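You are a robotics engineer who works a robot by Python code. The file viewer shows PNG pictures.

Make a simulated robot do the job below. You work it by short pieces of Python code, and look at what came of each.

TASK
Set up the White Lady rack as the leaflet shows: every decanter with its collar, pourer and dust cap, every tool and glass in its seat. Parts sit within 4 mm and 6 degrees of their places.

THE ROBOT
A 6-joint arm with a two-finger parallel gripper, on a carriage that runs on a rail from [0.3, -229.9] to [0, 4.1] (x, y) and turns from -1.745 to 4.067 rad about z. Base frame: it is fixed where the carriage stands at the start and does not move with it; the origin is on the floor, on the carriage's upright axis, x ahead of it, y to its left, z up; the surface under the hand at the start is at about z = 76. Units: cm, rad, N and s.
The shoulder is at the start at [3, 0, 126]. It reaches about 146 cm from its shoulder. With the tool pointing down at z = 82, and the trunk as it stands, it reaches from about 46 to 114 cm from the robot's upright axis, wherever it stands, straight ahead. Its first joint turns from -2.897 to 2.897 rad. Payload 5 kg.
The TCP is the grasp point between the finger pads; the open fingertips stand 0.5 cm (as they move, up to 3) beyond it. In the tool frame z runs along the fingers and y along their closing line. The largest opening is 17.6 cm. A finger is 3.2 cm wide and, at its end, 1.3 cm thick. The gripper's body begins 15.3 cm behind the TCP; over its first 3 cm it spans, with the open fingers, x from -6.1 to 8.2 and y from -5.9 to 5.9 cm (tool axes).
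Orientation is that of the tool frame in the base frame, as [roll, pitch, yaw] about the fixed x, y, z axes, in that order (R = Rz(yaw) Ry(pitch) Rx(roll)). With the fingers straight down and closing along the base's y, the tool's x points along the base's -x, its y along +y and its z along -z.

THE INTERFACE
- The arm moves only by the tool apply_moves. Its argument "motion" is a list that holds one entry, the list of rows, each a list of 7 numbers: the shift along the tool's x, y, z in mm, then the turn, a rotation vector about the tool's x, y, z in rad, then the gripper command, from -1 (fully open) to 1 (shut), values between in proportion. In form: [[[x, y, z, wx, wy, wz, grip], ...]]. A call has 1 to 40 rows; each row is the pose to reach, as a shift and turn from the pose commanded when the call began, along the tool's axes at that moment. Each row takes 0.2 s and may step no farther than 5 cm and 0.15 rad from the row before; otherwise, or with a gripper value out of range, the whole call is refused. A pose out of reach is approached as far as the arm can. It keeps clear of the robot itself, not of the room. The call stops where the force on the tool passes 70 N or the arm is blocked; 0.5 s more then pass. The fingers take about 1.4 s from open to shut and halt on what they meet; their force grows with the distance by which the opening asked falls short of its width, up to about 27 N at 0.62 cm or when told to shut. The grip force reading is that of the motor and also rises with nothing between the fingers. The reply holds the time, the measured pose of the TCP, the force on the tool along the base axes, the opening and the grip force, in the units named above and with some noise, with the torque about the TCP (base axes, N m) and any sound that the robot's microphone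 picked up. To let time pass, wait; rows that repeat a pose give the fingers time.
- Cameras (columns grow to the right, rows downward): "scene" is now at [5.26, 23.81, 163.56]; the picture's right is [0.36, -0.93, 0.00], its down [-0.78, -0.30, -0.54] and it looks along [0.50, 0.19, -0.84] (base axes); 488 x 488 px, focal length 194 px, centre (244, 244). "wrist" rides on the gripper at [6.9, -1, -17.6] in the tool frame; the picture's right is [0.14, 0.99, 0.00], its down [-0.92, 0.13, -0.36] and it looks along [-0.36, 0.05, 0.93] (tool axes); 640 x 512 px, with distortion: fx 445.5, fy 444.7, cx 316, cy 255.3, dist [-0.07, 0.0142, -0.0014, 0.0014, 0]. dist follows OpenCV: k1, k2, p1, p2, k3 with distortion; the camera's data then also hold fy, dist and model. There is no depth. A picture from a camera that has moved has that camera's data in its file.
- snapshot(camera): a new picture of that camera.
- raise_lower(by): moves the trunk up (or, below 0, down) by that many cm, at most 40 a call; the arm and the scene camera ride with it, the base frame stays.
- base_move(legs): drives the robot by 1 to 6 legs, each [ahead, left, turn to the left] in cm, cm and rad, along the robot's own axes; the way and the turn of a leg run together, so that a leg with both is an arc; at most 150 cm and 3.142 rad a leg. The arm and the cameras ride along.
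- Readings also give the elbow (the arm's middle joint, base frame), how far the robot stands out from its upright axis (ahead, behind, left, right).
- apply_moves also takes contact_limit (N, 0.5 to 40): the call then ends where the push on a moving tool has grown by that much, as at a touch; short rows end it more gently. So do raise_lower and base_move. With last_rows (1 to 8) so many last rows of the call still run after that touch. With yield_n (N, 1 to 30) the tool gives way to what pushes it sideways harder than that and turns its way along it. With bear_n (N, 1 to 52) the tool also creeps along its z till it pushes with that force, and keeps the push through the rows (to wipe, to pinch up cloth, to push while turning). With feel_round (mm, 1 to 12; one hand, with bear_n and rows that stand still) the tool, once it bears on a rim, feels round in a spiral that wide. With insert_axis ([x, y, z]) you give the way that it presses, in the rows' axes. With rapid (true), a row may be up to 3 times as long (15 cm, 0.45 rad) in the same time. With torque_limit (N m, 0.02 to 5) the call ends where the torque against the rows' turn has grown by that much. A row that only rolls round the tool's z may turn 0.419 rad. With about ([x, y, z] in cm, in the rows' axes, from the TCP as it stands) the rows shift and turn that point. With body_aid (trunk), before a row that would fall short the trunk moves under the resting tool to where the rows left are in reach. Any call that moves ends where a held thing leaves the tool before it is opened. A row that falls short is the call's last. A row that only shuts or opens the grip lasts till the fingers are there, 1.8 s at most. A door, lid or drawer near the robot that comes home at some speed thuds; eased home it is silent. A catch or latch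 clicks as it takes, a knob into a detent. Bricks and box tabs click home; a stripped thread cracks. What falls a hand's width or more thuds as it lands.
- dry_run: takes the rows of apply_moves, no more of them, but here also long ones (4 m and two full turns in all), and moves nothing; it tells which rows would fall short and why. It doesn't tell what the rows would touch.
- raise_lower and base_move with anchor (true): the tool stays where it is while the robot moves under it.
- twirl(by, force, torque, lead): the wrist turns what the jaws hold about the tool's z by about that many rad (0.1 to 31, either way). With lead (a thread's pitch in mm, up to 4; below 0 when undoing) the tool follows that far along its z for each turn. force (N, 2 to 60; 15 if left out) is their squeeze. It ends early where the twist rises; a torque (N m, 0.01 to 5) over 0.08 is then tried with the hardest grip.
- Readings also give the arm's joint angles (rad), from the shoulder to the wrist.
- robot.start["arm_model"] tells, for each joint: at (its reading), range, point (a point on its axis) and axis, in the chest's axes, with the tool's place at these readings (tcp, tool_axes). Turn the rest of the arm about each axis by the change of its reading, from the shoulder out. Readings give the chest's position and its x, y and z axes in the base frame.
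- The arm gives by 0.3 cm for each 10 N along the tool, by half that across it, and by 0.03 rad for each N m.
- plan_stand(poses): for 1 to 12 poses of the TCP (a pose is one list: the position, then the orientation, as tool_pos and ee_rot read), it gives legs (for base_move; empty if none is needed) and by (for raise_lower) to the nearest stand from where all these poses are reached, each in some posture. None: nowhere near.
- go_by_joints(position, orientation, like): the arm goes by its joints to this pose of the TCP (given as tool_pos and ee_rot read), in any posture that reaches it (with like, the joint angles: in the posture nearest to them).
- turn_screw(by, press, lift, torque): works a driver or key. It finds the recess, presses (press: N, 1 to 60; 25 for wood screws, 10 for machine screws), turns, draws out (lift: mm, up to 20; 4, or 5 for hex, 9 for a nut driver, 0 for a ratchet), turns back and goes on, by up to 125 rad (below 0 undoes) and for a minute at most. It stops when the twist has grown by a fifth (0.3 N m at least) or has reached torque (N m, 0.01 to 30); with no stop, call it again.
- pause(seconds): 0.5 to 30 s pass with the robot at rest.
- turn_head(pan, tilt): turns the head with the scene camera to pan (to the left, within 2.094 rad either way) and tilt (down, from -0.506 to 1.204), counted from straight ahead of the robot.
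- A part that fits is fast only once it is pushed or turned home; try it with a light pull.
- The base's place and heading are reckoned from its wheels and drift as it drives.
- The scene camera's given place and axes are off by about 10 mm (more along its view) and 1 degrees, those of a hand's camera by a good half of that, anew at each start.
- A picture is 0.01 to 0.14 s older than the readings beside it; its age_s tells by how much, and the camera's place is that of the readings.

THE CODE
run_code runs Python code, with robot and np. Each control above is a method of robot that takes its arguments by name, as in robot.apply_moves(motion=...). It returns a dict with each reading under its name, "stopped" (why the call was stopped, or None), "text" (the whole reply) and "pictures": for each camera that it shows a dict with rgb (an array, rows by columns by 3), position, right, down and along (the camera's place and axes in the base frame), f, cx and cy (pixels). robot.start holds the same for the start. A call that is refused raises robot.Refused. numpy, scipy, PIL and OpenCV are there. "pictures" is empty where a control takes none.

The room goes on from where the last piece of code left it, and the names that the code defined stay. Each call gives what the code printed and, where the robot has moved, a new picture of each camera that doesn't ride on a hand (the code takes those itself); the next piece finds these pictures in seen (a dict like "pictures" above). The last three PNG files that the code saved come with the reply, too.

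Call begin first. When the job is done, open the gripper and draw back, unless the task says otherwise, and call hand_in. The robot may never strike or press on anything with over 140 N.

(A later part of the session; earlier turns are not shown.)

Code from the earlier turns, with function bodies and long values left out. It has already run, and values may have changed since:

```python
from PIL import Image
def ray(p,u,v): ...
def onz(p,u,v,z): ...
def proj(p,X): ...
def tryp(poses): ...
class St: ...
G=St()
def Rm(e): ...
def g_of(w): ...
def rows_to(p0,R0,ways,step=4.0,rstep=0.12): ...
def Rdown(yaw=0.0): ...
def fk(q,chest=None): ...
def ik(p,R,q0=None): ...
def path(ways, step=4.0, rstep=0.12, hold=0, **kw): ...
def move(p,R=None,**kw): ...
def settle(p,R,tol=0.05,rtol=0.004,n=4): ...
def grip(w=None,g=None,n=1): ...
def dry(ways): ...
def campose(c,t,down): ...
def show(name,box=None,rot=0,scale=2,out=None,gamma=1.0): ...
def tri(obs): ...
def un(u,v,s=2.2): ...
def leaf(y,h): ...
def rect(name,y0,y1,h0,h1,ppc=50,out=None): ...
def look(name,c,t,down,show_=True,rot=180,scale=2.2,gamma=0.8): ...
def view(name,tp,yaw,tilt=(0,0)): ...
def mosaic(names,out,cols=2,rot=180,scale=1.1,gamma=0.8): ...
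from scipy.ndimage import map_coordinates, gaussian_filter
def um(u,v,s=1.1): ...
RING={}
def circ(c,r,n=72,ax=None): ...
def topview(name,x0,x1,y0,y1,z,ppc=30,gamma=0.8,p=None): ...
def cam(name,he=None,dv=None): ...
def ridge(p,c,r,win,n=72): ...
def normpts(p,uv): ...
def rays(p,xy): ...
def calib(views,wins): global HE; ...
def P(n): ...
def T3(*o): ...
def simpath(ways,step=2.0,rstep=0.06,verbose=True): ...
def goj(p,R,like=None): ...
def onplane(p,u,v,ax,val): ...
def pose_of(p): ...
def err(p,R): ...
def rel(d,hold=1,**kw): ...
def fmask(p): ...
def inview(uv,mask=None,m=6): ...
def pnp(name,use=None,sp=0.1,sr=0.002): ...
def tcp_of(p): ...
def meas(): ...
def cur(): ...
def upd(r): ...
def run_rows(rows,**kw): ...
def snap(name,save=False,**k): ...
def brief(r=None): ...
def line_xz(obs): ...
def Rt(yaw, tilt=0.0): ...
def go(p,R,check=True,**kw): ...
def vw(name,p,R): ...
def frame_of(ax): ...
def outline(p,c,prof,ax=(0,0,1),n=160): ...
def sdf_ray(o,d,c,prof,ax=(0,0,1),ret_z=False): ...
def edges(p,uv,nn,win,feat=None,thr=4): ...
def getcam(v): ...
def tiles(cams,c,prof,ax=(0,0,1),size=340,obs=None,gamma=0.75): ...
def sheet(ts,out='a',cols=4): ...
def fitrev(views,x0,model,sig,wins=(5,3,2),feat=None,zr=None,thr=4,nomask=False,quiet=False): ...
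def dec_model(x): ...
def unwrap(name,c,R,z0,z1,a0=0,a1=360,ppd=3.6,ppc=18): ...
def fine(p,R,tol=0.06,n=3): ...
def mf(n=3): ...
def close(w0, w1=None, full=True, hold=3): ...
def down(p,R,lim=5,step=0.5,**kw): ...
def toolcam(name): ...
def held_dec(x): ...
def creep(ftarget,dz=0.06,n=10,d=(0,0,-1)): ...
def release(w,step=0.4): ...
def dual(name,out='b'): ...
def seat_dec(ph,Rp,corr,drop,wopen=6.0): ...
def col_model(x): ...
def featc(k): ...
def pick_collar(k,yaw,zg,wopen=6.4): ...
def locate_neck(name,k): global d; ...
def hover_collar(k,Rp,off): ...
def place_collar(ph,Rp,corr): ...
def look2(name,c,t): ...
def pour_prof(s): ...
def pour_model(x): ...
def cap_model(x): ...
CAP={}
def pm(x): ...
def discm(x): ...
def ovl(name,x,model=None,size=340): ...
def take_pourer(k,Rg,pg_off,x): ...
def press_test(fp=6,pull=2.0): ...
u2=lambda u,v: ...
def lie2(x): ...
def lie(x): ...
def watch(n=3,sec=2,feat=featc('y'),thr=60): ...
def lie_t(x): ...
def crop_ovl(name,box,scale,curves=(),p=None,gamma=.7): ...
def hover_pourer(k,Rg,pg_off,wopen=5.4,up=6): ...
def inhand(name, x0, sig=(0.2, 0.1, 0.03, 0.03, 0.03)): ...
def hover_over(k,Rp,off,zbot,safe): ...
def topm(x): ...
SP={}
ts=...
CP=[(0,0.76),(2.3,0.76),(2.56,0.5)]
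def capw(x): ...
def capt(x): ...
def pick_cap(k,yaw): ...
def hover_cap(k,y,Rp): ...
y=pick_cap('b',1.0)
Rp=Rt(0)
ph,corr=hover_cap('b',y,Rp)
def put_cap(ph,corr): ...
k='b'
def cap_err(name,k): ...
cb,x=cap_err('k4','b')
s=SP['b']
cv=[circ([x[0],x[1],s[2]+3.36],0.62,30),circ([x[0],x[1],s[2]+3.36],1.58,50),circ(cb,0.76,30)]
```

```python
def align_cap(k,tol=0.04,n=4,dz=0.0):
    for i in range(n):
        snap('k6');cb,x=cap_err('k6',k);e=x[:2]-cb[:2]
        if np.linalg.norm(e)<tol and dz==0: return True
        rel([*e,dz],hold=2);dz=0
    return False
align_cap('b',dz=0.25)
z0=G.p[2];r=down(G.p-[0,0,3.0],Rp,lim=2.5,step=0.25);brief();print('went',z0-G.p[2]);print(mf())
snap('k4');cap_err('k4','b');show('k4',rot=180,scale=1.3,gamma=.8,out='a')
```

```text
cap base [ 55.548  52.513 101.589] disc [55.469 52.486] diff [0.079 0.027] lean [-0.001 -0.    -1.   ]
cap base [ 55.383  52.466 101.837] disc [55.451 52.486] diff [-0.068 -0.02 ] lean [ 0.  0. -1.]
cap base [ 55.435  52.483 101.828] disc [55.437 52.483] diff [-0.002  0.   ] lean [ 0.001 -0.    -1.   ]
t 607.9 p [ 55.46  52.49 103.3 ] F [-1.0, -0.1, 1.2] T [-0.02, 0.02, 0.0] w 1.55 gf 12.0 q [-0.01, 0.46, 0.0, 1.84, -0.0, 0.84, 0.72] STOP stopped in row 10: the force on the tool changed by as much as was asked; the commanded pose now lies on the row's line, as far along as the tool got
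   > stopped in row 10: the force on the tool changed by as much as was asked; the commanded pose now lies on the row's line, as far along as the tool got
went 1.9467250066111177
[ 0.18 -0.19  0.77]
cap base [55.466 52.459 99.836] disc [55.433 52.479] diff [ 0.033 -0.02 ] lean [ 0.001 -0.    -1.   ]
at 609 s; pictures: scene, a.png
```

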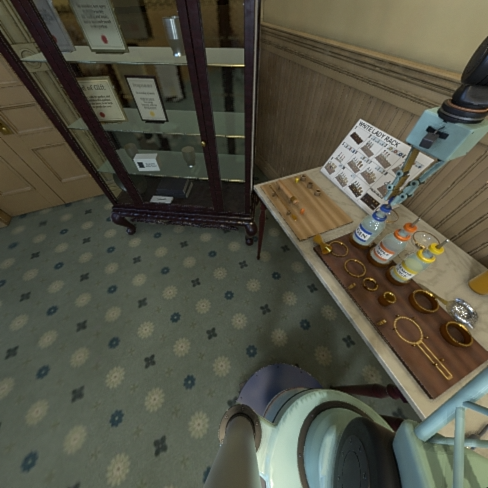

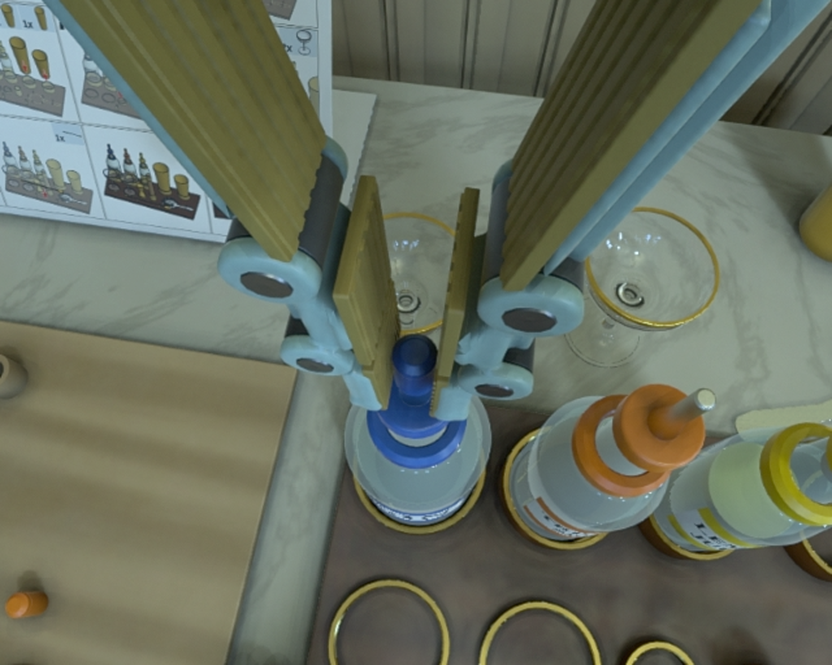

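```python
def creep(ftarget,dz=0.06,n=10,d=(0,0,-1)):
    for i in range(n):
        p0,R0=cur();row=[*map(float,R0.T@np.array(d)*dz*10),0,0,0,G.grip]
        r=run_rows([row]*5);f=np.array(r['mean force']);print('  z %.2f'%G.p[2],f,*[l for l in r['text'].split('\n') if 'heard' in l])
        if -(f@np.array(d))>ftarget: return True
    return False
press_test(fp=7,pull=1.5)
snap('k4');y2=fitrev([toolcam('k4')],y,capt,[.1,.05,.2,.01,.01],feat=featc('b'),wins=(3,2),nomask=True,zr=(0.8,3));cap_err('k4','b')
```

```text
z 103.22 [-0.07 -0.12  2.2 ]
  z 103.14 [ 0.11 -0.45  5.08]
  z 103.06 [-0.05  0.    4.98]
  z 102.98 [-0.39 -0.12  7.63]
  up z 103.06 [ 0.02 -0.08  5.48] []
  up z 103.14 [ 0.03 -0.04  3.22] []
  up z 103.22 [0.02 0.18 3.43] []
  up z 103.30 [-0.02 -0.06  0.95] []
  up z 103.38 [-0.3   0.08  0.02] []
  up z 103.46 [0.1  0.12 0.12] []
  up z 103.54 [-0.25  0.1  -0.14] []
  up z 103.62 [-0.25 -0.07  0.1 ] []
held by the fit: False
  z 103.54 [-0.02 -0.04  0.04]
  z 103.46 [-0.12  0.25  0.01]
  z 103.38 [0.18 0.01 0.11]
  z 103.30 [-0.08  0.04  0.59]
fit [-0.041  0.006  3.443 -0.005  0.001] [(53, 0.013)]
cap base [55.474 52.484 99.834] disc [55.442 52.479] diff [0.032 0.005] lean [ 0. -0. -1.]
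at 626 s; pictures: scene
```

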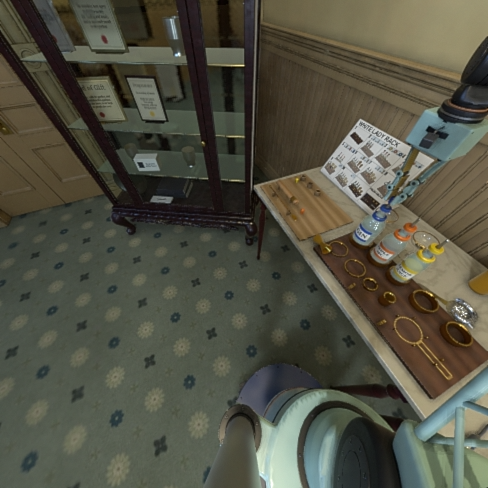

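```python
a=np.array(show('l1',box=(165,235,235,325),rot=180,scale=10,gamma=.7,out='a'))
b_=np.array(show('l1',box=(400,85,470,175),rot=180,scale=10,gamma=.7,out='a'))
Image.fromarray(np.hstack([a,b_])).save('a.png')
```

```text
at 626 s; pictures: a.png
```

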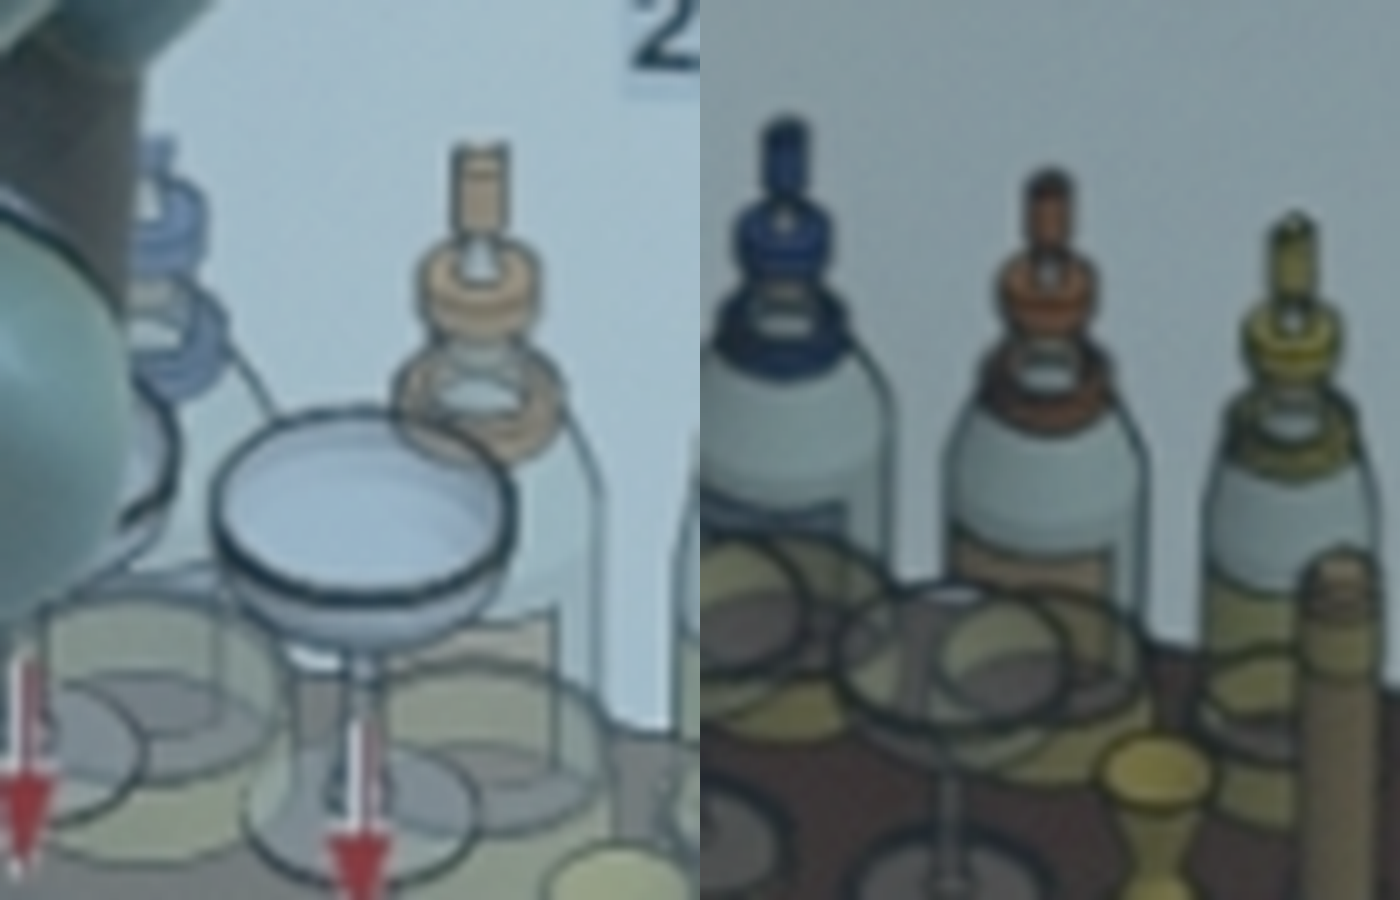

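```python
def finish_cap(k):
    ok=align_cap(k,dz=-0.5);z0=G.p[2]
    r=down(G.p-[0,0,2.8],Rp,lim=2.5,step=0.25);brief()
    snap('k4');cb,x=cap_err('k4',k)
    if cb[2]>100.05: print('NOT ON');return False
    creep(6,dz=0.08,n=6);rel([0,0,0.17]);release(3.4);go([*G.p[:2],110],Rp,step=1.5);snap('k5');show('k5',rot=180,scale=1.3,gamma=.8,out='b');return True
creep(1.5,dz=0.06,n=3);release(3.4);go([*G.p[:2],110],Rp,step=1.5)
go([48,70,109],Rt(0))
k='o';y=pick_cap(k,0.0);ph,corr=hover_cap(k,y,Rp);print(corr)
assert np.linalg.norm(corr)<0.25
finish_cap(k)
```

```text
z 103.24 [-0.14 -0.36  2.26]
fit [42.181 77.548 77.151] [(82, 0.009)]
fit [42.184 77.588 77.152] [(93, 0.012)]
t 642.4 p [42.16 77.58 80.62] F [-1.0, 0.0, -0.2] T [-0.02, 0.0, -0.01] w 1.54 gf 13.0 q [-0.35, 0.82, 0.0, 1.69, -0.0, 0.63, 1.06] 
   > mean force: [0.11, 0.08, 0.02]
fit [-0.026  0.007  3.448 -0.006 -0.001] [(102, 0.009)]
fit [-0.044  0.014  3.448 -0.007 -0.001] [(60, 0.006)]
fit [55.474 42.42  94.603 -0.     0.   ] [(39, 0.028)]
cap base [ 55.429  42.394 102.549] disc now [55.474 42.42 ] before [55.515 42.394]
[0.058 0.017]
cap base [ 55.428  42.395 102.547] disc [55.485 42.421] diff [-0.057 -0.027] lean [ 0.001 -0.001 -1.   ]
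cap base [ 55.568  42.454 102.116] disc [55.428 42.406] diff [0.14  0.048] lean [ 0.001 -0.    -1.   ]
cap base [ 55.357  42.363 102.076] disc [55.496 42.431] diff [-0.138 -0.069] lean [ 0.001 -0.001 -1.   ]
cap base [ 55.535  42.474 102.102] disc [55.48 42.42] diff [0.056 0.054] lean [ 0.    -0.001 -1.   ]
t 658.5 p [ 55.49  42.45 103.31] F [-0.4, -1.2, 1.6] T [0.01, -0.02, 0.0] w 1.54 gf 13.3 q [0.11, 0.38, 0.0, 1.98, -0.0, 0.78, 0.6] STOP stopped in row 12: the force on the tool changed by as much as was asked; the commanded pose now lies on the row's line, as far along as the tool got
   > heard: snap
   > stopped in row 12: the force on the tool changed by as much as was asked; the commanded pose now lies on the row's line, as far along as the tool got
cap base [55.501 42.428 99.907] disc [55.517 42.426] diff [-0.015  0.002] lean [ 0.    -0.001 -1.   ]
  z 103.23 [-0.32 -0.35  2.9 ]
  z 103.15 [-0.7  -0.39  5.54]
  z 103.07 [-0.95 -0.39  8.34]
at 666 s; pictures: scene, a.png, b.png
```

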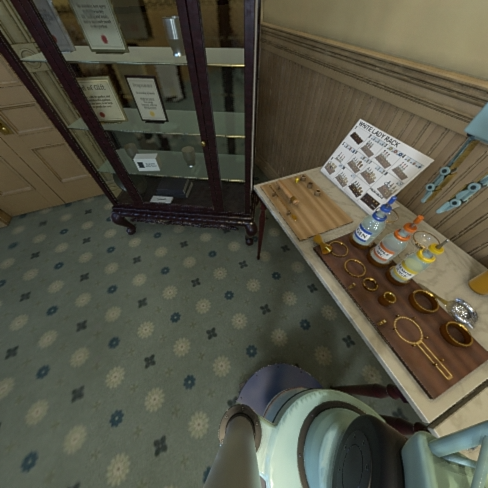

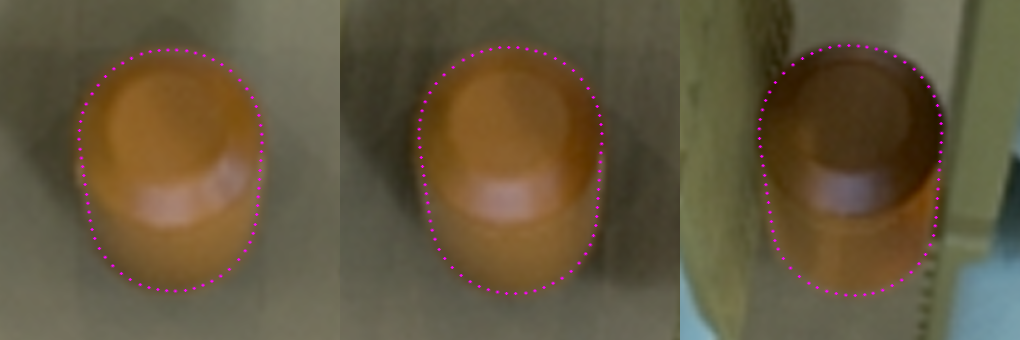

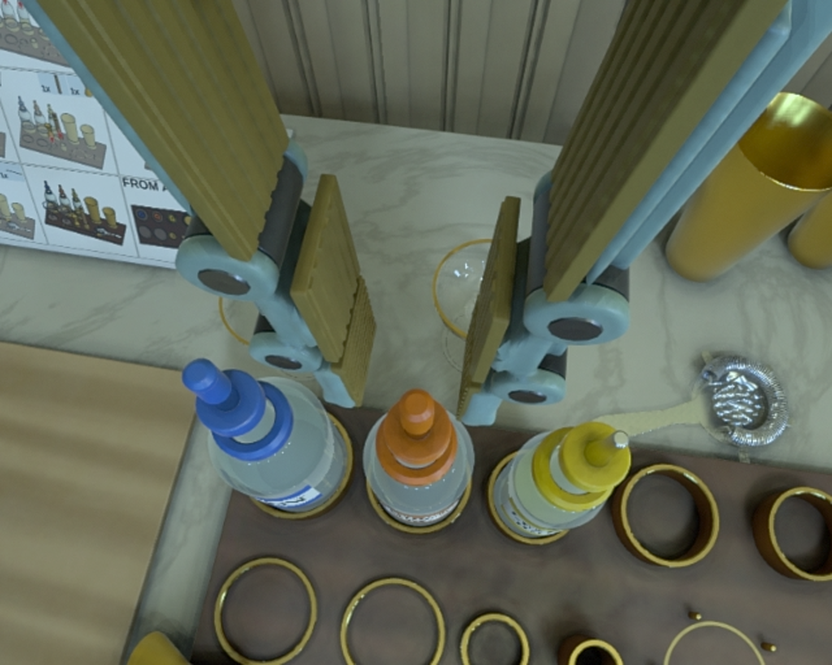

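```python
k='b';s=SP[k];tp=np.array([55.46,52.48,103.3])
go(tp+[0,0,6.5],Rp);go(tp+[0,0,2],Rp,step=1.5);fine(tp+[0,0,2],Rp);snap('k6')
pnp('k6',use=['G1','G2','J','M','T1','ST','T2']);tv,Rv=tcp_of(P('k6'))
x=fitrev(['k6'],[55.46,52.48,99.85],capw,[.15,.15,.02],wins=(3,2,2),thr=3);dual('k6');print(tv)
e=x[:2]-tv[:2]
r=down(G.p+[*e,-2.0],Rp,lim=2.5,step=0.4);brief()
run_rows([[0,0,0,0,0,0,g_of(w)] for w in[2.8,2.4,2.0,1.65,1.65,0.9,0.9,0.9,0.9]]);brief()
r=down(G.p-[0,0,0.8],Rp,lim=10,step=0.2);brief();print(mf())
```

```text
fit [55.46  52.467 99.851] [(91, 0.025)]
[ 55.384  52.515 105.316]
t 670.0 p [ 55.51  52.44 103.3 ] F [0.2, -0.4, -0.4] T [0.01, 0.0, 0.02] w 3.39 gf 0.1 q [-0.01, 0.46, 0.0, 1.84, 0.0, 0.85, 0.71] 
t 672.4 p [ 55.51  52.44 103.3 ] F [0.6, 0.7, 1.0] T [0.01, -0.01, 0.03] w 1.56 gf 26.7 q [-0.01, 0.46, 0.0, 1.84, 0.0, 0.85, 0.71] 
   > mean force: [0.11, 0.02, -0.03]
t 673.7 p [ 55.51  52.44 103.33] F [-0.1, -0.5, 0.8] T [0.0, 0.01, 0.01] w 1.56 gf 26.7 q [-0.01, 0.46, 0.0, 1.84, 0.01, 0.85, 0.71] STOP stopped in row 4: the force on the tool changed by as much as was asked; the commanded pose now lies on the row's line, as far along as the tool got
   > stopped in row 4: the force on the tool changed by as much as was asked; the commanded pose now lies on the row's line, as far along as the tool got
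[0.01 0.42 0.31]
at 674 s; pictures: scene, b.png
```

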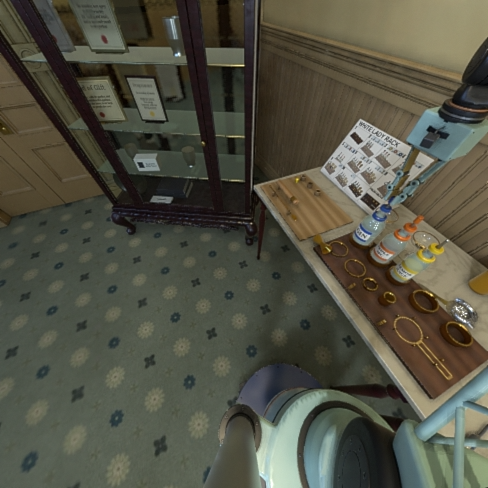

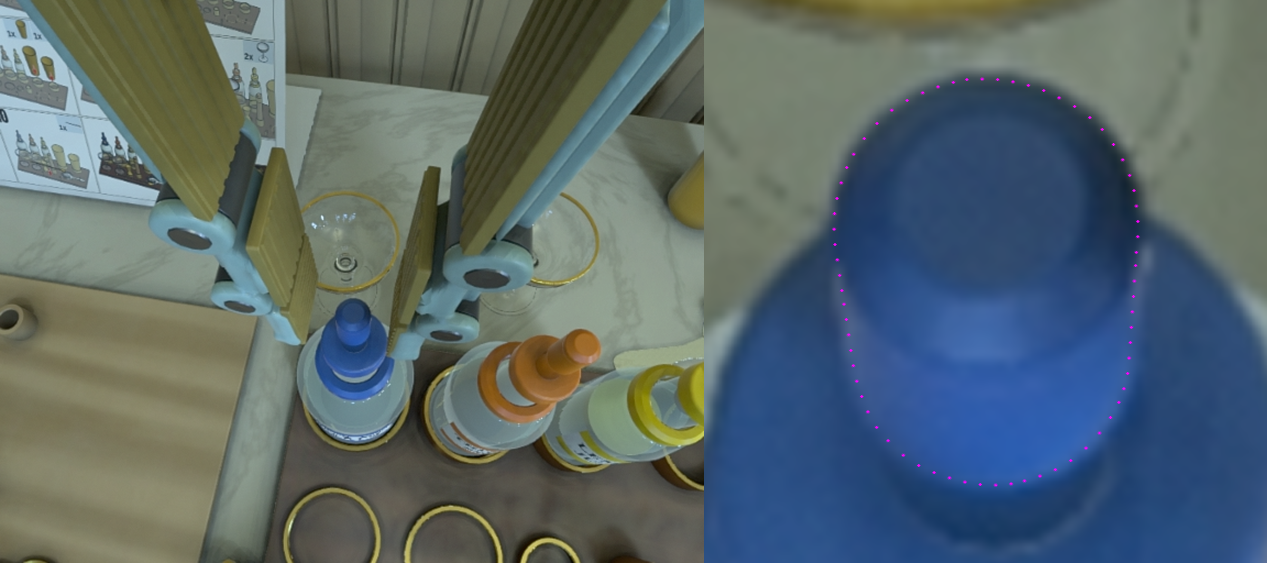

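```python
_rr=run_rows
def run_rows(rows,**kw):
    r=_rr(rows,**kw)
    for l in r['text'].split('\n'):
        if 'heard' in l: print('   ## t=%s'%r['t'],l)
    return r
held=False
for i in range(5):
    rel([0,0,0.08],hold=4);f=np.array(G.last['mean force']);print('up',G.p[2].round(2),f)
    if f[2]<-1.5: held=True;break
print(held)
creep(0.5,dz=0.08,n=8)
```

```text
up 103.41 [0.13 0.17 0.17]
up 103.49 [ 0.54  0.24 -2.84]
True
  z 103.41 [ 0.08 -0.24 -0.04]
  z 103.33 [ 0.58 -0.32  0.12]
  z 103.25 [-0.23 -0.12  0.49]
  z 103.17 [-0.45 -0.18  5.09]
at 682 s; pictures: scene
```

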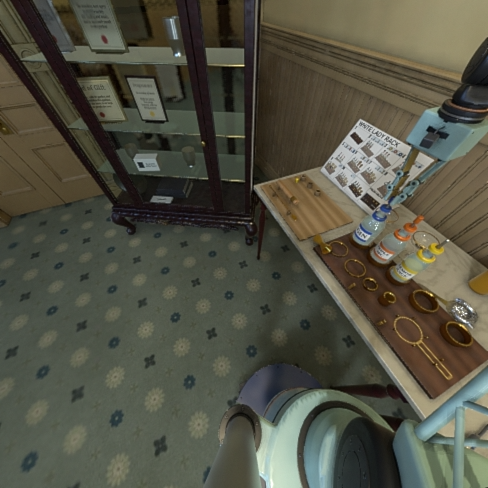

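```python
def pull_test(pull=2.0,n=7):
    held=False
    for i in range(n):
        rel([0,0,0.08],hold=4);f=np.array(G.last['mean force']);print('up',G.p[2].round(2),f)
        if f[2]<-pull: held=True;break
    print('held',held);creep(0.6,dz=0.08,n=9);return held
h=pull_test(2.5)
release(3.4);go([*G.p[:2],110],Rp,step=1.5)
def align_cap(k,tol=0.05,n=5,dz=0.0):
    for i in range(n):
        snap('k6');cb,x=cap_err('k6',k);e=(2*x[:2]+SP[k][:2])/3-cb[:2]
        if np.linalg.norm(e)<tol and dz==0: return True
        rel([*(0.7*e),dz],hold=2);dz=0
    return False
def finish_cap(k):
    ok=align_cap(k,dz=-0.5);z0=G.p[2]
    r=down(G.p-[0,0,2.8],Rp,lim=2.5,step=0.25);brief()
    snap('k4');cb,x=cap_err('k4',k)
    if cb[2]>100.1: print('NOT ON');return False
    creep(6,dz=0.08,n=6)
    if not pull_test(1.8,8): return False
    release(3.4);go([*G.p[:2],110],Rp,step=1.5);snap('k5');show('k5',rot=180,scale=1.3,gamma=.8,out='b');return True
if h:
    go([48,75,109],Rt(0));go([51,92,95],Rt(0.1))
    k='y';y=pick_cap(k,0.1);go([51,90,88],G.R,step=1.2);ph,corr=hover_cap(k,y,Rp);print(corr)
    assert np.linalg.norm(corr)<0.25
    print(finish_cap(k))
```

```text
up 103.25 [ 0.07 -0.36  4.89]
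up 103.33 [-0.16  0.04  2.67]
up 103.41 [-0.12 -0.05 -0.14]
   ## t=687.0 heard: pop
up 103.49 [-0.05 -0.06 -0.02]
up 103.57 [ 0.17  0.   -0.2 ]
up 103.65 [-0.1   0.17 -0.1 ]
up 103.73 [0.15 0.1  0.02]
held False
  z 103.65 [-0.33  0.09 -0.24]
  z 103.57 [ 0.34 -0.06  0.18]
  z 103.49 [ 0.21  0.16 -0.46]
  z 103.41 [-0.18  0.03 -0.03]
  z 103.33 [ 0.   -0.22  0.72]
   ## t=698.0 heard: snap
at 700 s; pictures: scene
```

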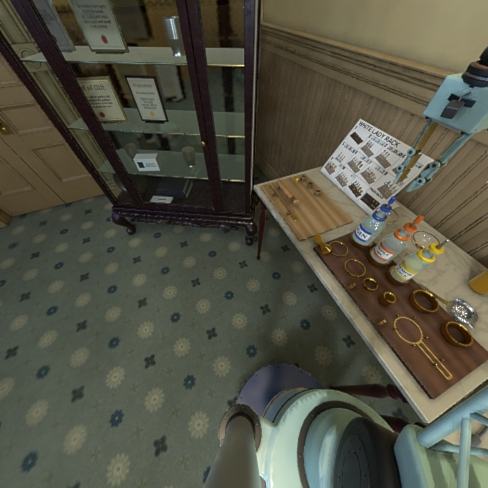

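```python
def finish_cap(k):
    ok=align_cap(k,dz=-0.5);z0=G.p[2]
    r=down(G.p-[0,0,2.8],Rp,lim=2.5,step=0.25);brief()
    snap('k4');cb,x=cap_err('k4',k)
    if cb[2]>100.1: print('NOT ON');return False
    creep(4,dz=0.08,n=6);rel([0,0,0.08])
    release(3.4);go([*G.p[:2],110],Rp,step=1.5);snap('k5');show('k5',rot=180,scale=1.3,gamma=.8,out='b');return True
go([48,75,109],Rt(0));go([51,92,95],Rt(0.1))
k='y';y=pick_cap(k,0.1);go([51,90,88],G.R,step=1.2);ph,corr=hover_cap(k,y,Rp);print(corr)
assert np.linalg.norm(corr)<0.25
print(finish_cap(k))
```

```text
fit [53.164 99.788 77.151] [(84, 0.013)]
fit [53.124 99.828 77.152] [(94, 0.014)]
t 711.4 p [53.12 99.82 80.58] F [-0.6, 0.9, -0.6] T [-0.02, 0.0, 0.03] w 1.56 gf 10.1 q [-0.37, 1.18, 0.0, 0.79, 0.0, 1.16, 0.97] 
   > mean force: [0.0, 0.03, 0.02]
fit [-0.001  0.008  3.449 -0.004  0.   ] [(80, 0.008)]
fit [ 0.028  0.013  3.45  -0.004  0.   ] [(41, 0.009)]
fit [55.394 33.181 94.681 -0.    -0.   ] [(54, 0.018)]
cap base [ 55.479  33.266 102.64 ] disc now [55.394 33.181] before [55.417 33.201]
[-0.077 -0.079]
cap base [ 55.479  33.265 102.639] disc [55.39  33.183] diff [0.089 0.082] lean [ 0.003  0.004 -1.   ]
cap base [ 55.369  33.218 102.127] disc [55.402 33.207] diff [-0.033  0.011] lean [ 0.003  0.005 -1.   ]
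t 729.6 p [ 55.44  33.18 103.3 ] F [0.3, 0.1, 0.6] T [-0.02, 0.0, 0.0] w 1.56 gf 11.1 q [0.24, 0.32, 0.0, 2.08, 0.0, 0.74, 0.47] STOP stopped in row 11: the force on the tool changed by as much as was asked; the commanded pose now lies on the row's line, as far along as the tool got
   > stopped in row 11: the force on the tool changed by as much as was asked; the commanded pose now lies on the row's line, as far along as the tool got
cap base [55.411 33.176 99.933] disc [55.411 33.196] diff [-0.   -0.02] lean [ 0.002  0.004 -1.   ]
  z 103.22 [0.01 0.38 2.52]
  z 103.14 [-0.14 -0.04  4.87]
   ## t=734.1 heard: snap
True
at 735 s; pictures: scene, a.png, b.png
```

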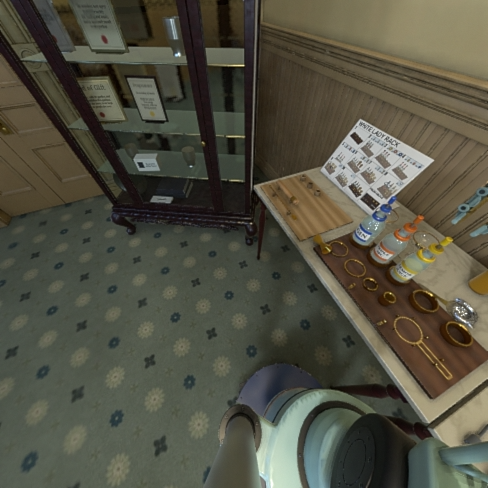

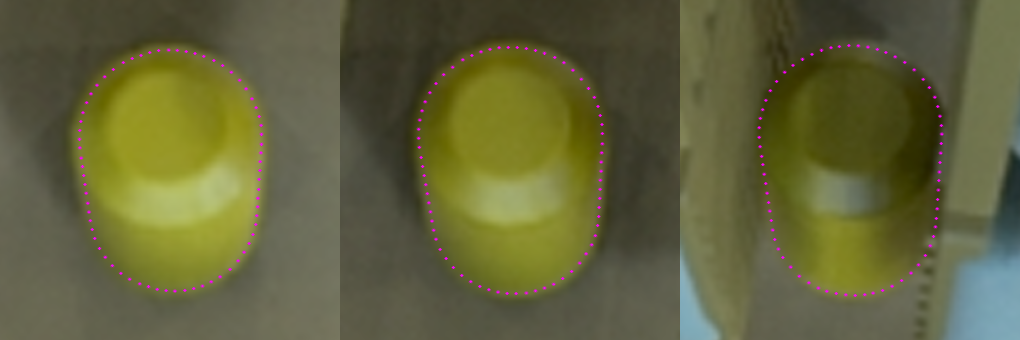

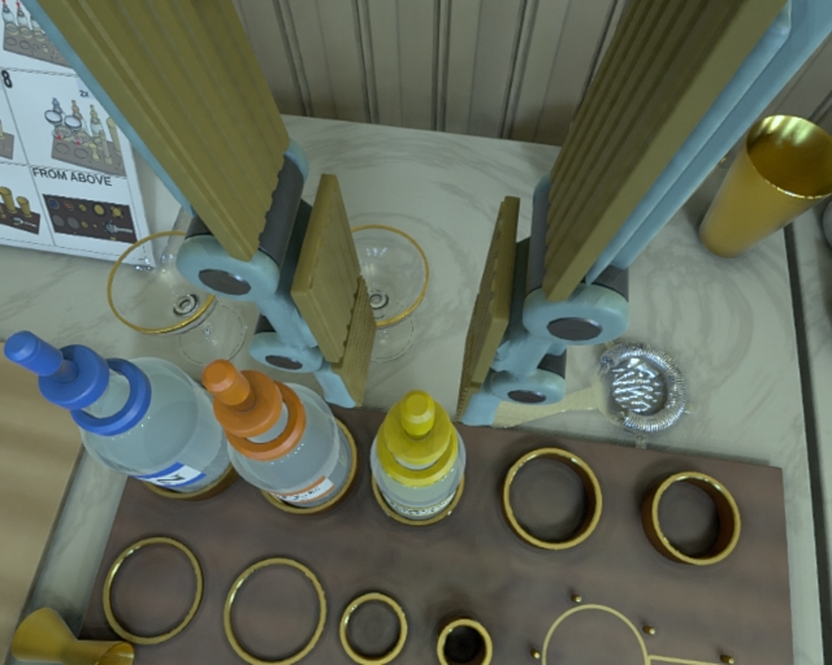

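```python
go([58,22,112],Rt(0));grip(g=-1)
vw('t1',[73,12,102],Rt(0,0.15))
vw('t2',[80,14,104],Rt(-0.9,0.15))
vw('t3',[66,17,92],Rt(0,0))
vw('t4',[66,13,90],Rt(0.0,0.45))
def tin_model(x): return np.array([x[0],x[1],x[2]]),[(0,x[3]-.2),(0.3,x[3]),(x[5],x[4])],(0,0,1)
TIN={};ts=[]
for k,x0,vs in[('T1',[82,17.9,76.05,3.1,4.6,17.7],['t1','t2','c18','d3']),('T2',[84.8,5.4,76.05,2.8,4.2,13.4],['t1','t2','c18','v1'])]:
    TIN[k]=fitrev(vs,x0,tin_model,[.3,.3,.05,.3,.3,.4],wins=(6,3,2),feat=featc('y'));ts+=tiles(*G.fit[:4])
sheet(ts,'a');show('t3',rot=180,scale=2.2,gamma=.8,out='b');show('t4',rot=180,scale=2.2,gamma=.8,out='c')
```

```text
t1 [ 72.93  11.92 102.  ] [ 0.62  0.42  0.    1.96 -0.02  0.62  0.1 ]
t2 [ 79.96  14.05 104.04] [ 0.55  0.52  0.    1.72 -0.18  0.85  1.18]
t3 [66.04 16.96 92.02] [ 0.53  0.51  0.    2.07 -0.01  0.56  0.18]
Traceback (most recent call last):
  File "code82", line 6, in <module>
    vw('t4',[66,13,90],Rt(0.0,0.45))
    ~~^^^^^^^^^^^^^^^^^^^^^^^^^^^^^^
  File "code27", line 15, in vw
    go(p,R,hold=2);snap(name);print(name,G.p.round(2),np.round(G.last['joint angles'],2))
    ~~^^^^^^^^^^^^
  File "code27", line 9, in go
    if e>0.1 or j>0.45: raise RuntimeError('bad path %s err %.2f jump %.2f %s'%(p,e,j,Q[-1]))
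                        ^^^^^^^^^^^^^^^^^^^^^^^^^^^^^^^^^^^^^^^^^^^^^^^^^^^^^^^^^^^^^^^^^^^^^
RuntimeError: bad path [66. 13. 90.] err 0.00 jump 1.36 [ 0.562  0.462  0.     2.413 -2.802  0.19   2.939]
at 744 s; pictures: scene
```

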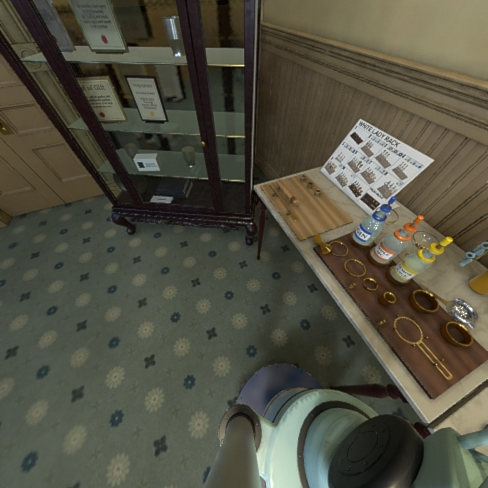

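```python
grip(w=12)
vw('t4',[65,12,88],Rt(1.57,0.5))
def tin_model(x): return np.array([x[0],x[1],x[2]]),[(0,x[3]-.2),(0.3,x[3]),(x[5],x[4])],(0,0,1)
TIN={};ts=[]
for k,x0,vs in[('T1',[82,17.9,76.05,3.1,4.6,17.7],['t1','t2','c18','d3']),('T2',[84.8,5.4,76.05,2.8,4.2,13.4],['t1','t2','c18','v1'])]:
    TIN[k]=fitrev(vs,x0,tin_model,[.3,.3,.05,.3,.3,.4],wins=(6,3,2),feat=featc('y'));ts+=tiles(*G.fit[:4])
sheet(ts,'a');show('t3',box=(120,80,520,330),rot=180,scale=3.4,gamma=.8,out='b');show('t4',box=(120,80,520,400),rot=180,scale=3,gamma=.8,out='c')
```

```text
t4 [64.98 11.99 88.  ] [ 0.87  0.61  0.    2.13  0.86  0.68 -2.49]
fit [81.865 17.894 76.072  2.909  4.638 18.139] [(129, 0.021), (152, 0.017), (160, 0.057), (89, 0.046)]
fit [84.856  5.392 76.043  2.346  4.297 13.685] [(129, 0.047), (121, 0.052), (159, 0.035), (157, 0.037)]
at 749 s; pictures: scene, a.png, b.png, c.png
```

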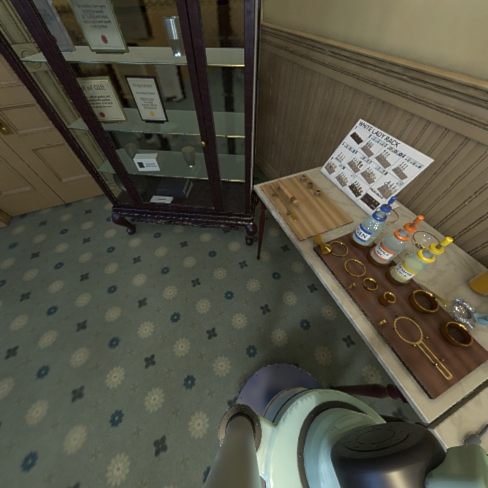

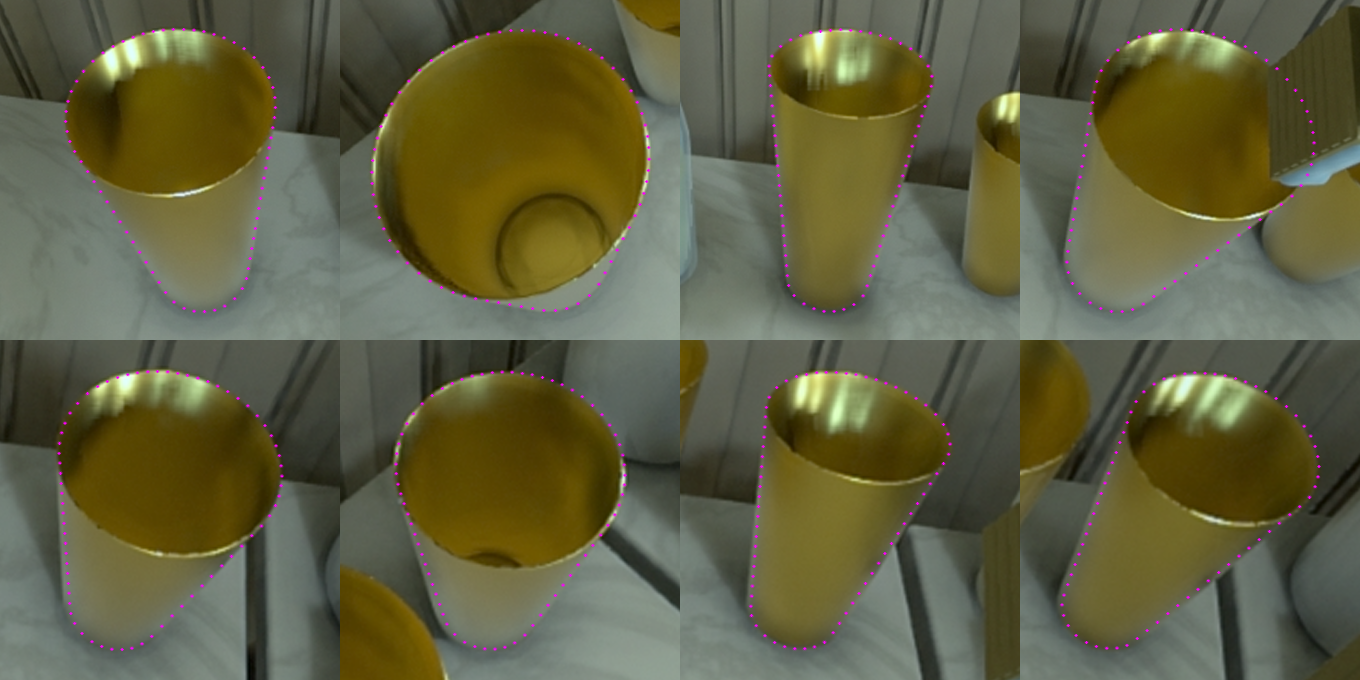

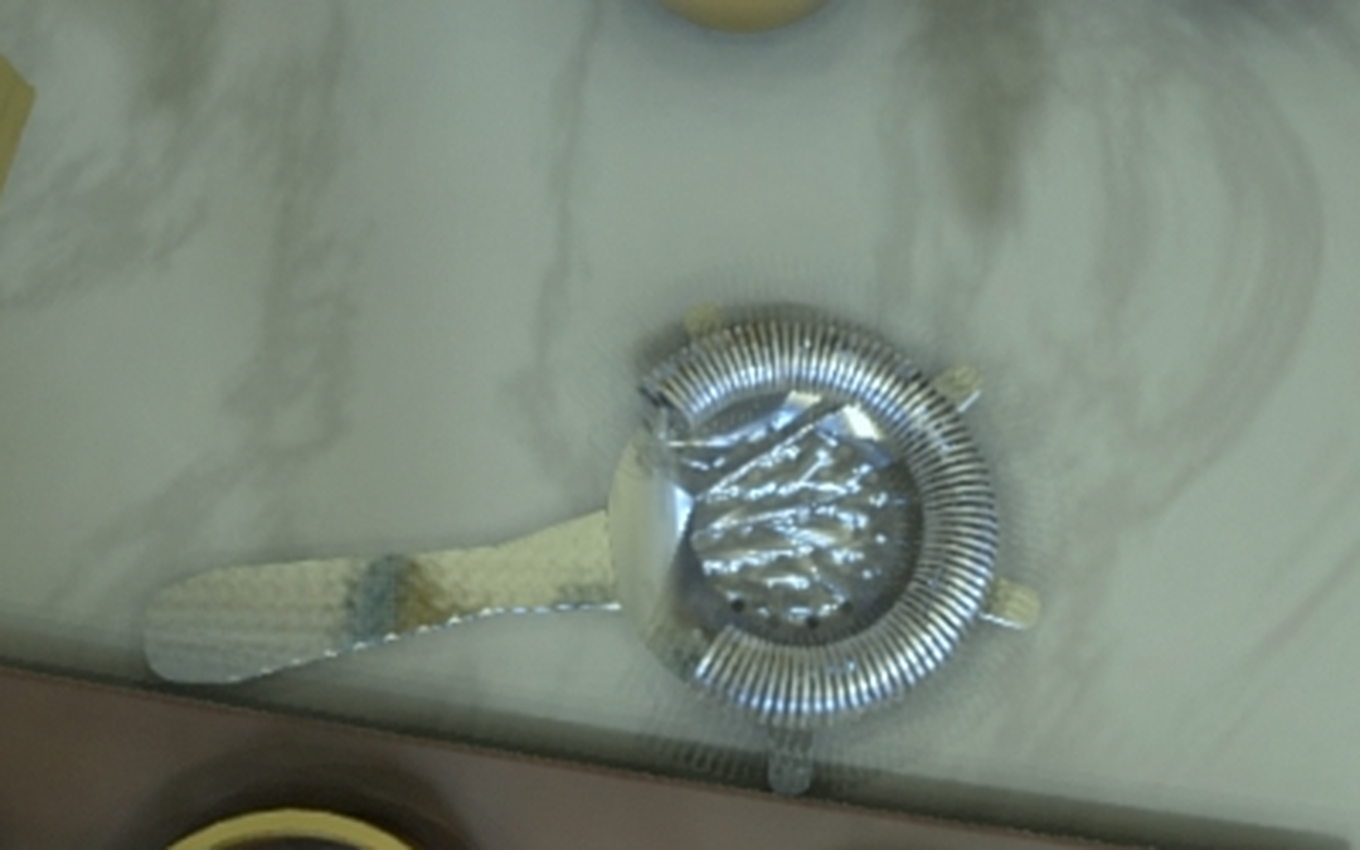

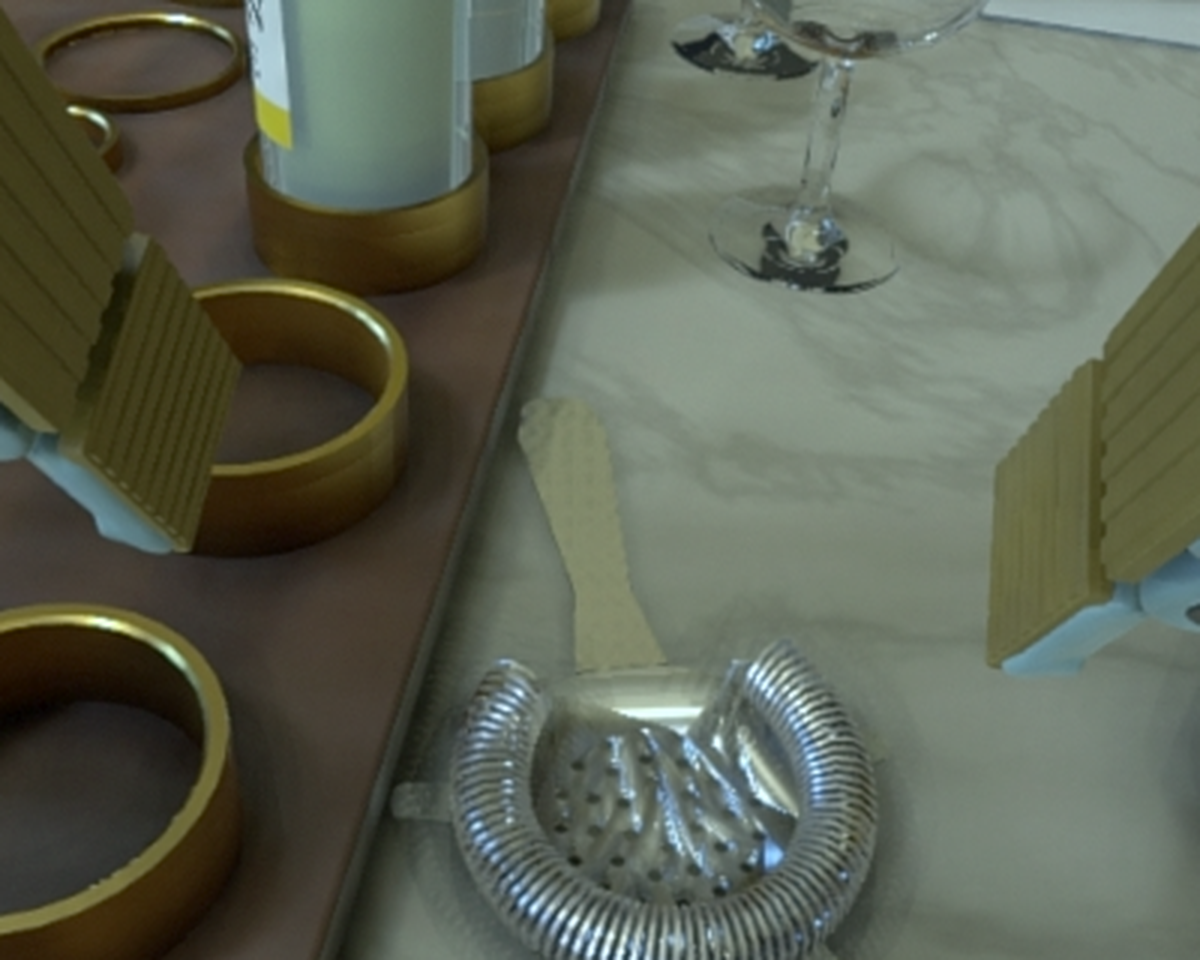

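```python
def pick_tin(k,yaw):
    Rg=Rt(yaw);x0=TIN[k];W=2*x0[4];zr=x0[2]+x0[5]
    go([*x0[:2],zr+9],Rg);grip(w=W+2.4);go([*x0[:2],zr+4],Rg,step=2);fine([*x0[:2],zr+4],Rg);snap('q1')
    x=fitrev(['q1'],x0,tin_model,[.2,.2,.01,.01,.02,.02],wins=(5,3,2),feat=featc('y'));t=tiles(*G.fit[:4])
    assert np.linalg.norm(x[:2]-x0[:2])<0.35
    pg=np.array([*x[:2],zr+0.1]);r=down(pg,Rg,lim=3,step=0.6);assert not r['stopped']
    run_rows([[0,0,0,0,0,0,g_of(W+w)] for w in[1.9,1.4,0.9,0.5,0.15,0.15,-0.5,-0.5,-0.5,-0.5]]);brief()
    assert abs(G.last['grip_width']-W)<0.4
    o=Rg.T@(x[:3]-G.p)
    go(pg+[0,0,2],Rg,step=0.5,hold=3);brief();snap('q3');t+=tiles(['q3'],G.p+G.Ra@o,tin_model(x0)[1]);sheet(t,'a',2)
    return Rg,o
def hover_tin(k,Rp,o,zs):
    s=RING[k][:2];x0=TIN[k]
    go([*G.p[:2],zs],G.R,step=1.5);ph=np.array([*s,81.2])-Rp@o
    go([*ph[:2],zs],Rp,step=2);go(ph,Rp,step=1);fine(ph,Rp);snap('k3');brief()
    print(pnp('k3',use=['G1','G2','J','M','ST']+(['T2'] if k=='T1' else [])));tv,Rv=tcp_of(P('k3'))
    print('base by grasp',tv+Rv@o,'seat',s)
    G.fit=([P('k3')],tv+Rv@o,tin_model(x0)[1],(0,0,1));dual('k3')
    return ph,s-(tv+Rv@o)[:2]
go([66,14,103],Rt(1.57,0.1))
Rg,o=pick_tin('T1',np.pi/2);Rp=Rg
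ph,corr=hover_tin('T1',Rp,o,102);print(corr)
```

```text
fit [81.993 17.807 76.071  2.909  4.63  18.137] [(160, 0.008)]
t 758.6 p [81.99 17.81 94.29] F [0.0, 0.1, 0.0] T [-0.02, 0.0, -0.02] w 9.29 gf 16.2 q [0.56, 0.66, 0.0, 1.67, -0.0, 0.82, -1.42] 
   > mean force: [-0.06, -0.02, 0.12]
t 760.3 p [82.03 17.77 96.32] F [0.4, -0.4, -1.4] T [-0.02, -0.04, -0.03] w 9.29 gf 16.0 q [0.56, 0.64, 0.0, 1.65, -0.0, 0.85, -1.42] 
   > mean force: [-0.14, 0.07, -2.38]
t 766.1 p [55.41 22.42 99.43] F [-1.5, 0.3, -1.3] T [0.0, -0.02, -0.03] w 9.29 gf 15.8 q [0.41, 0.32, 0.0, 2.2, -0.0, 0.62, -1.27] 
[ 0.004 -0.062 -0.019  0.002 -0.    -0.001]
base by grasp [55.481 22.407 81.21 ] seat [55.439 22.439]
[-0.042  0.032]
at 766 s; pictures: scene, a.png, b.png
```

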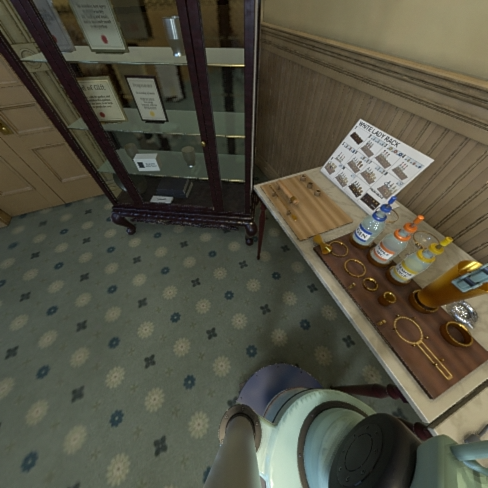

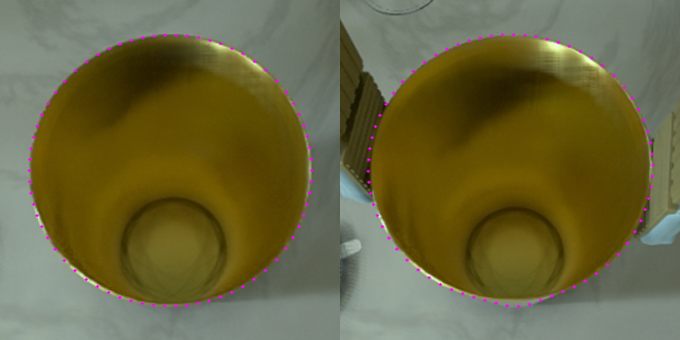

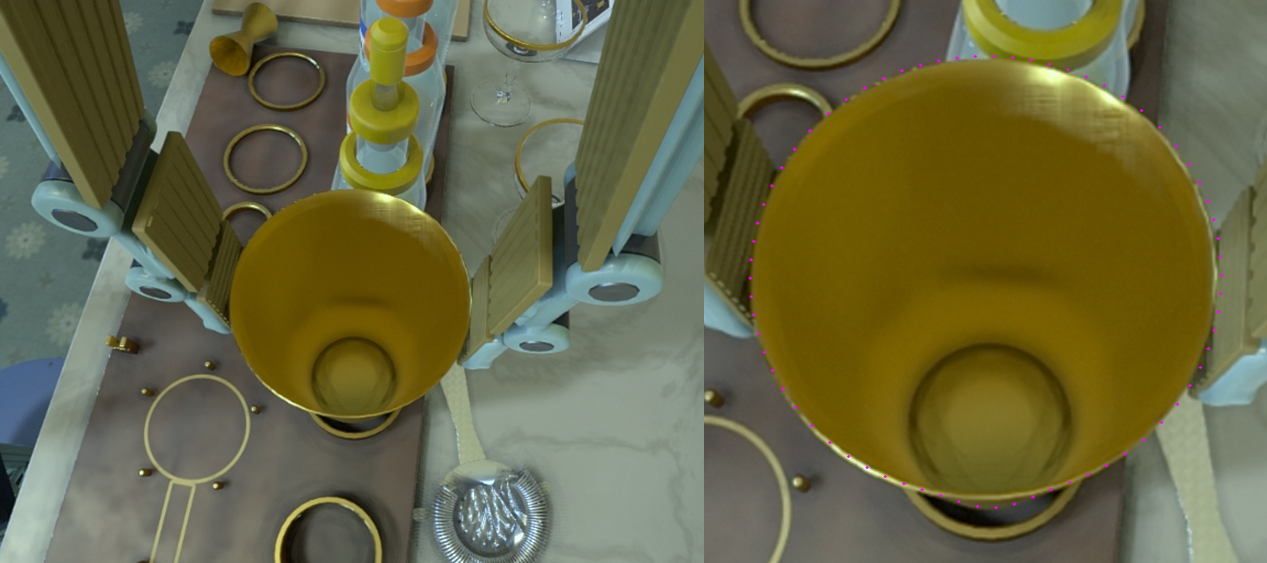

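```python
def darkring(name,c,r,zr):
    p=P(name);g=gaussian_filter(p['rgb'].astype(float).sum(-1),0.8)
    def f(x): 
        s=lambda rr: map_coordinates(g,proj(p,circ([x[0],x[1],zr],rr,60))[:,::-1].T,order=1)
        return np.median(2*s(x[2])-s(x[2]-0.3)-s(x[2]+0.3))+np.mean(np.clip(2*s(x[2])-s(x[2]-0.3)-s(x[2]+0.3),-60,20))
    best=min(((f([c[0]+a,c[1]+b,r+d]),[c[0]+a,c[1]+b,r+d]) for a in np.arange(-.6,.61,.06) for b in np.arange(-.6,.61,.06) for d in np.arange(-.4,.41,.1)),key=lambda t:t[0])
    return np.array(best[1])
print('q1',darkring('q1',[81.99,17.81],2.7,76.4),'k3',darkring('k3',RING['T1'][:2],2.7,81.55))
def seat_tin(ph,Rp,corr,W):
    t=ph+np.array([*corr,0]);r=down(t-[0,0,3.35],Rp,lim=2.5,step=0.4);brief()
    if r['stopped'] and t[2]-G.p[2]<3.2: print('EARLY');return False
    if not creep(0.0,dz=0.08,n=12): return False
    print('dropped by',t[2]-G.p[2]);release(W+1.8);go(G.p+[0,0,9],Rp,step=1.5);return True
```

```text
q1 [81.99 17.93  2.9 ] k3 [55.379 22.739  2.8  ]
at 766 s; pictures: none, as the robot has not moved
```

```python
def seat_tin(ph,Rp,corr,W):
    t=ph+np.array([*corr,0]);r=down(t-[0,0,3.35],Rp,lim=2.5,step=0.4);brief()
    if r['stopped'] and t[2]-G.p[2]<3.2: print('EARLY');return False
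    if not creep(-0.4,dz=0.08,n=12): return False
    print('dropped by',t[2]-G.p[2]);release(W+1.8);go(G.p+[0,0,9],Rp,step=1.5);return True
assert seat_tin(ph,Rp,[0.03,-0.15],9.29)
snap('k5');pnp('k5',use=['G1','G2','J','M','ST','T2'])
x=fitrev(['k5'],[*RING['T1'][:2],77.65,*TIN['T1'][3:]],tin_model,[.2,.2,.01,.01,.02,.02],wins=(5,3,2));print(x[:2]-RING['T1'][:2])
go([68,12,108],Rt(0))
Rg,o=pick_tin('T2',-np.pi/2);Rp=Rg
ph,corr=hover_tin('T2',Rp,o,98);print(corr)
print('q1',darkring('q1',TIN['T2'][:2],2.4,76.4),'k3',darkring('k3',RING['T2'][:2],2.4,81.55))
```

```text
t 768.3 p [55.45 22.28 96.07] F [1.1, -0.2, -2.1] T [0.0, -0.03, -0.01] w 9.29 gf 15.2 q [0.41, 0.37, 0.0, 2.23, -0.0, 0.55, -1.27] 
  z 95.99 [-0.01 -0.54 -2.21]
  z 95.91 [-0.28  0.05 -1.23]
  z 95.83 [-0.72  0.2   2.65]
dropped by 3.5837781823042576
fit [55.429 22.412 77.65   2.909  4.632 18.139] [(155, 0.027)]
[-0.01  -0.027]
fit [84.917  5.436 76.044  2.346  4.303 13.685] [(158, 0.009)]
t 789.0 p [84.99  5.48 89.81] F [-1.1, 0.0, -0.3] T [-0.01, -0.03, -0.01] w 8.55 gf 15.3 q [0.71, 0.73, 0.0, 1.63, -0.0, 0.78, 1.57] 
   > mean force: [-0.09, -0.16, 0.06]
t 790.6 p [84.95  5.44 91.86] F [0.0, 0.4, -1.9] T [-0.01, -0.03, 0.02] w 8.55 gf 15.5 q [0.71, 0.71, 0.0, 1.62, -0.0, 0.81, 1.57] 
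   > mean force: [-0.05, -0.14, -1.09]
t 797.1 p [55.54 10.98 95.02] F [0.4, 0.0, -0.7] T [-0.01, 0.04, 0.0] w 8.55 gf 15.6 q [0.61, 0.36, 0.0, 2.28, 0.0, 0.5, 1.66] 
[-0.012  0.07   0.02   0.001  0.    -0.   ]
base by grasp [55.498 11.06  81.264] seat [55.458 10.935]
[-0.041 -0.125]
q1 [85.036  5.212  2.4  ] k3 [55.578 10.635  2.4  ]
at 797 s; pictures: scene, a.png, b.png
```

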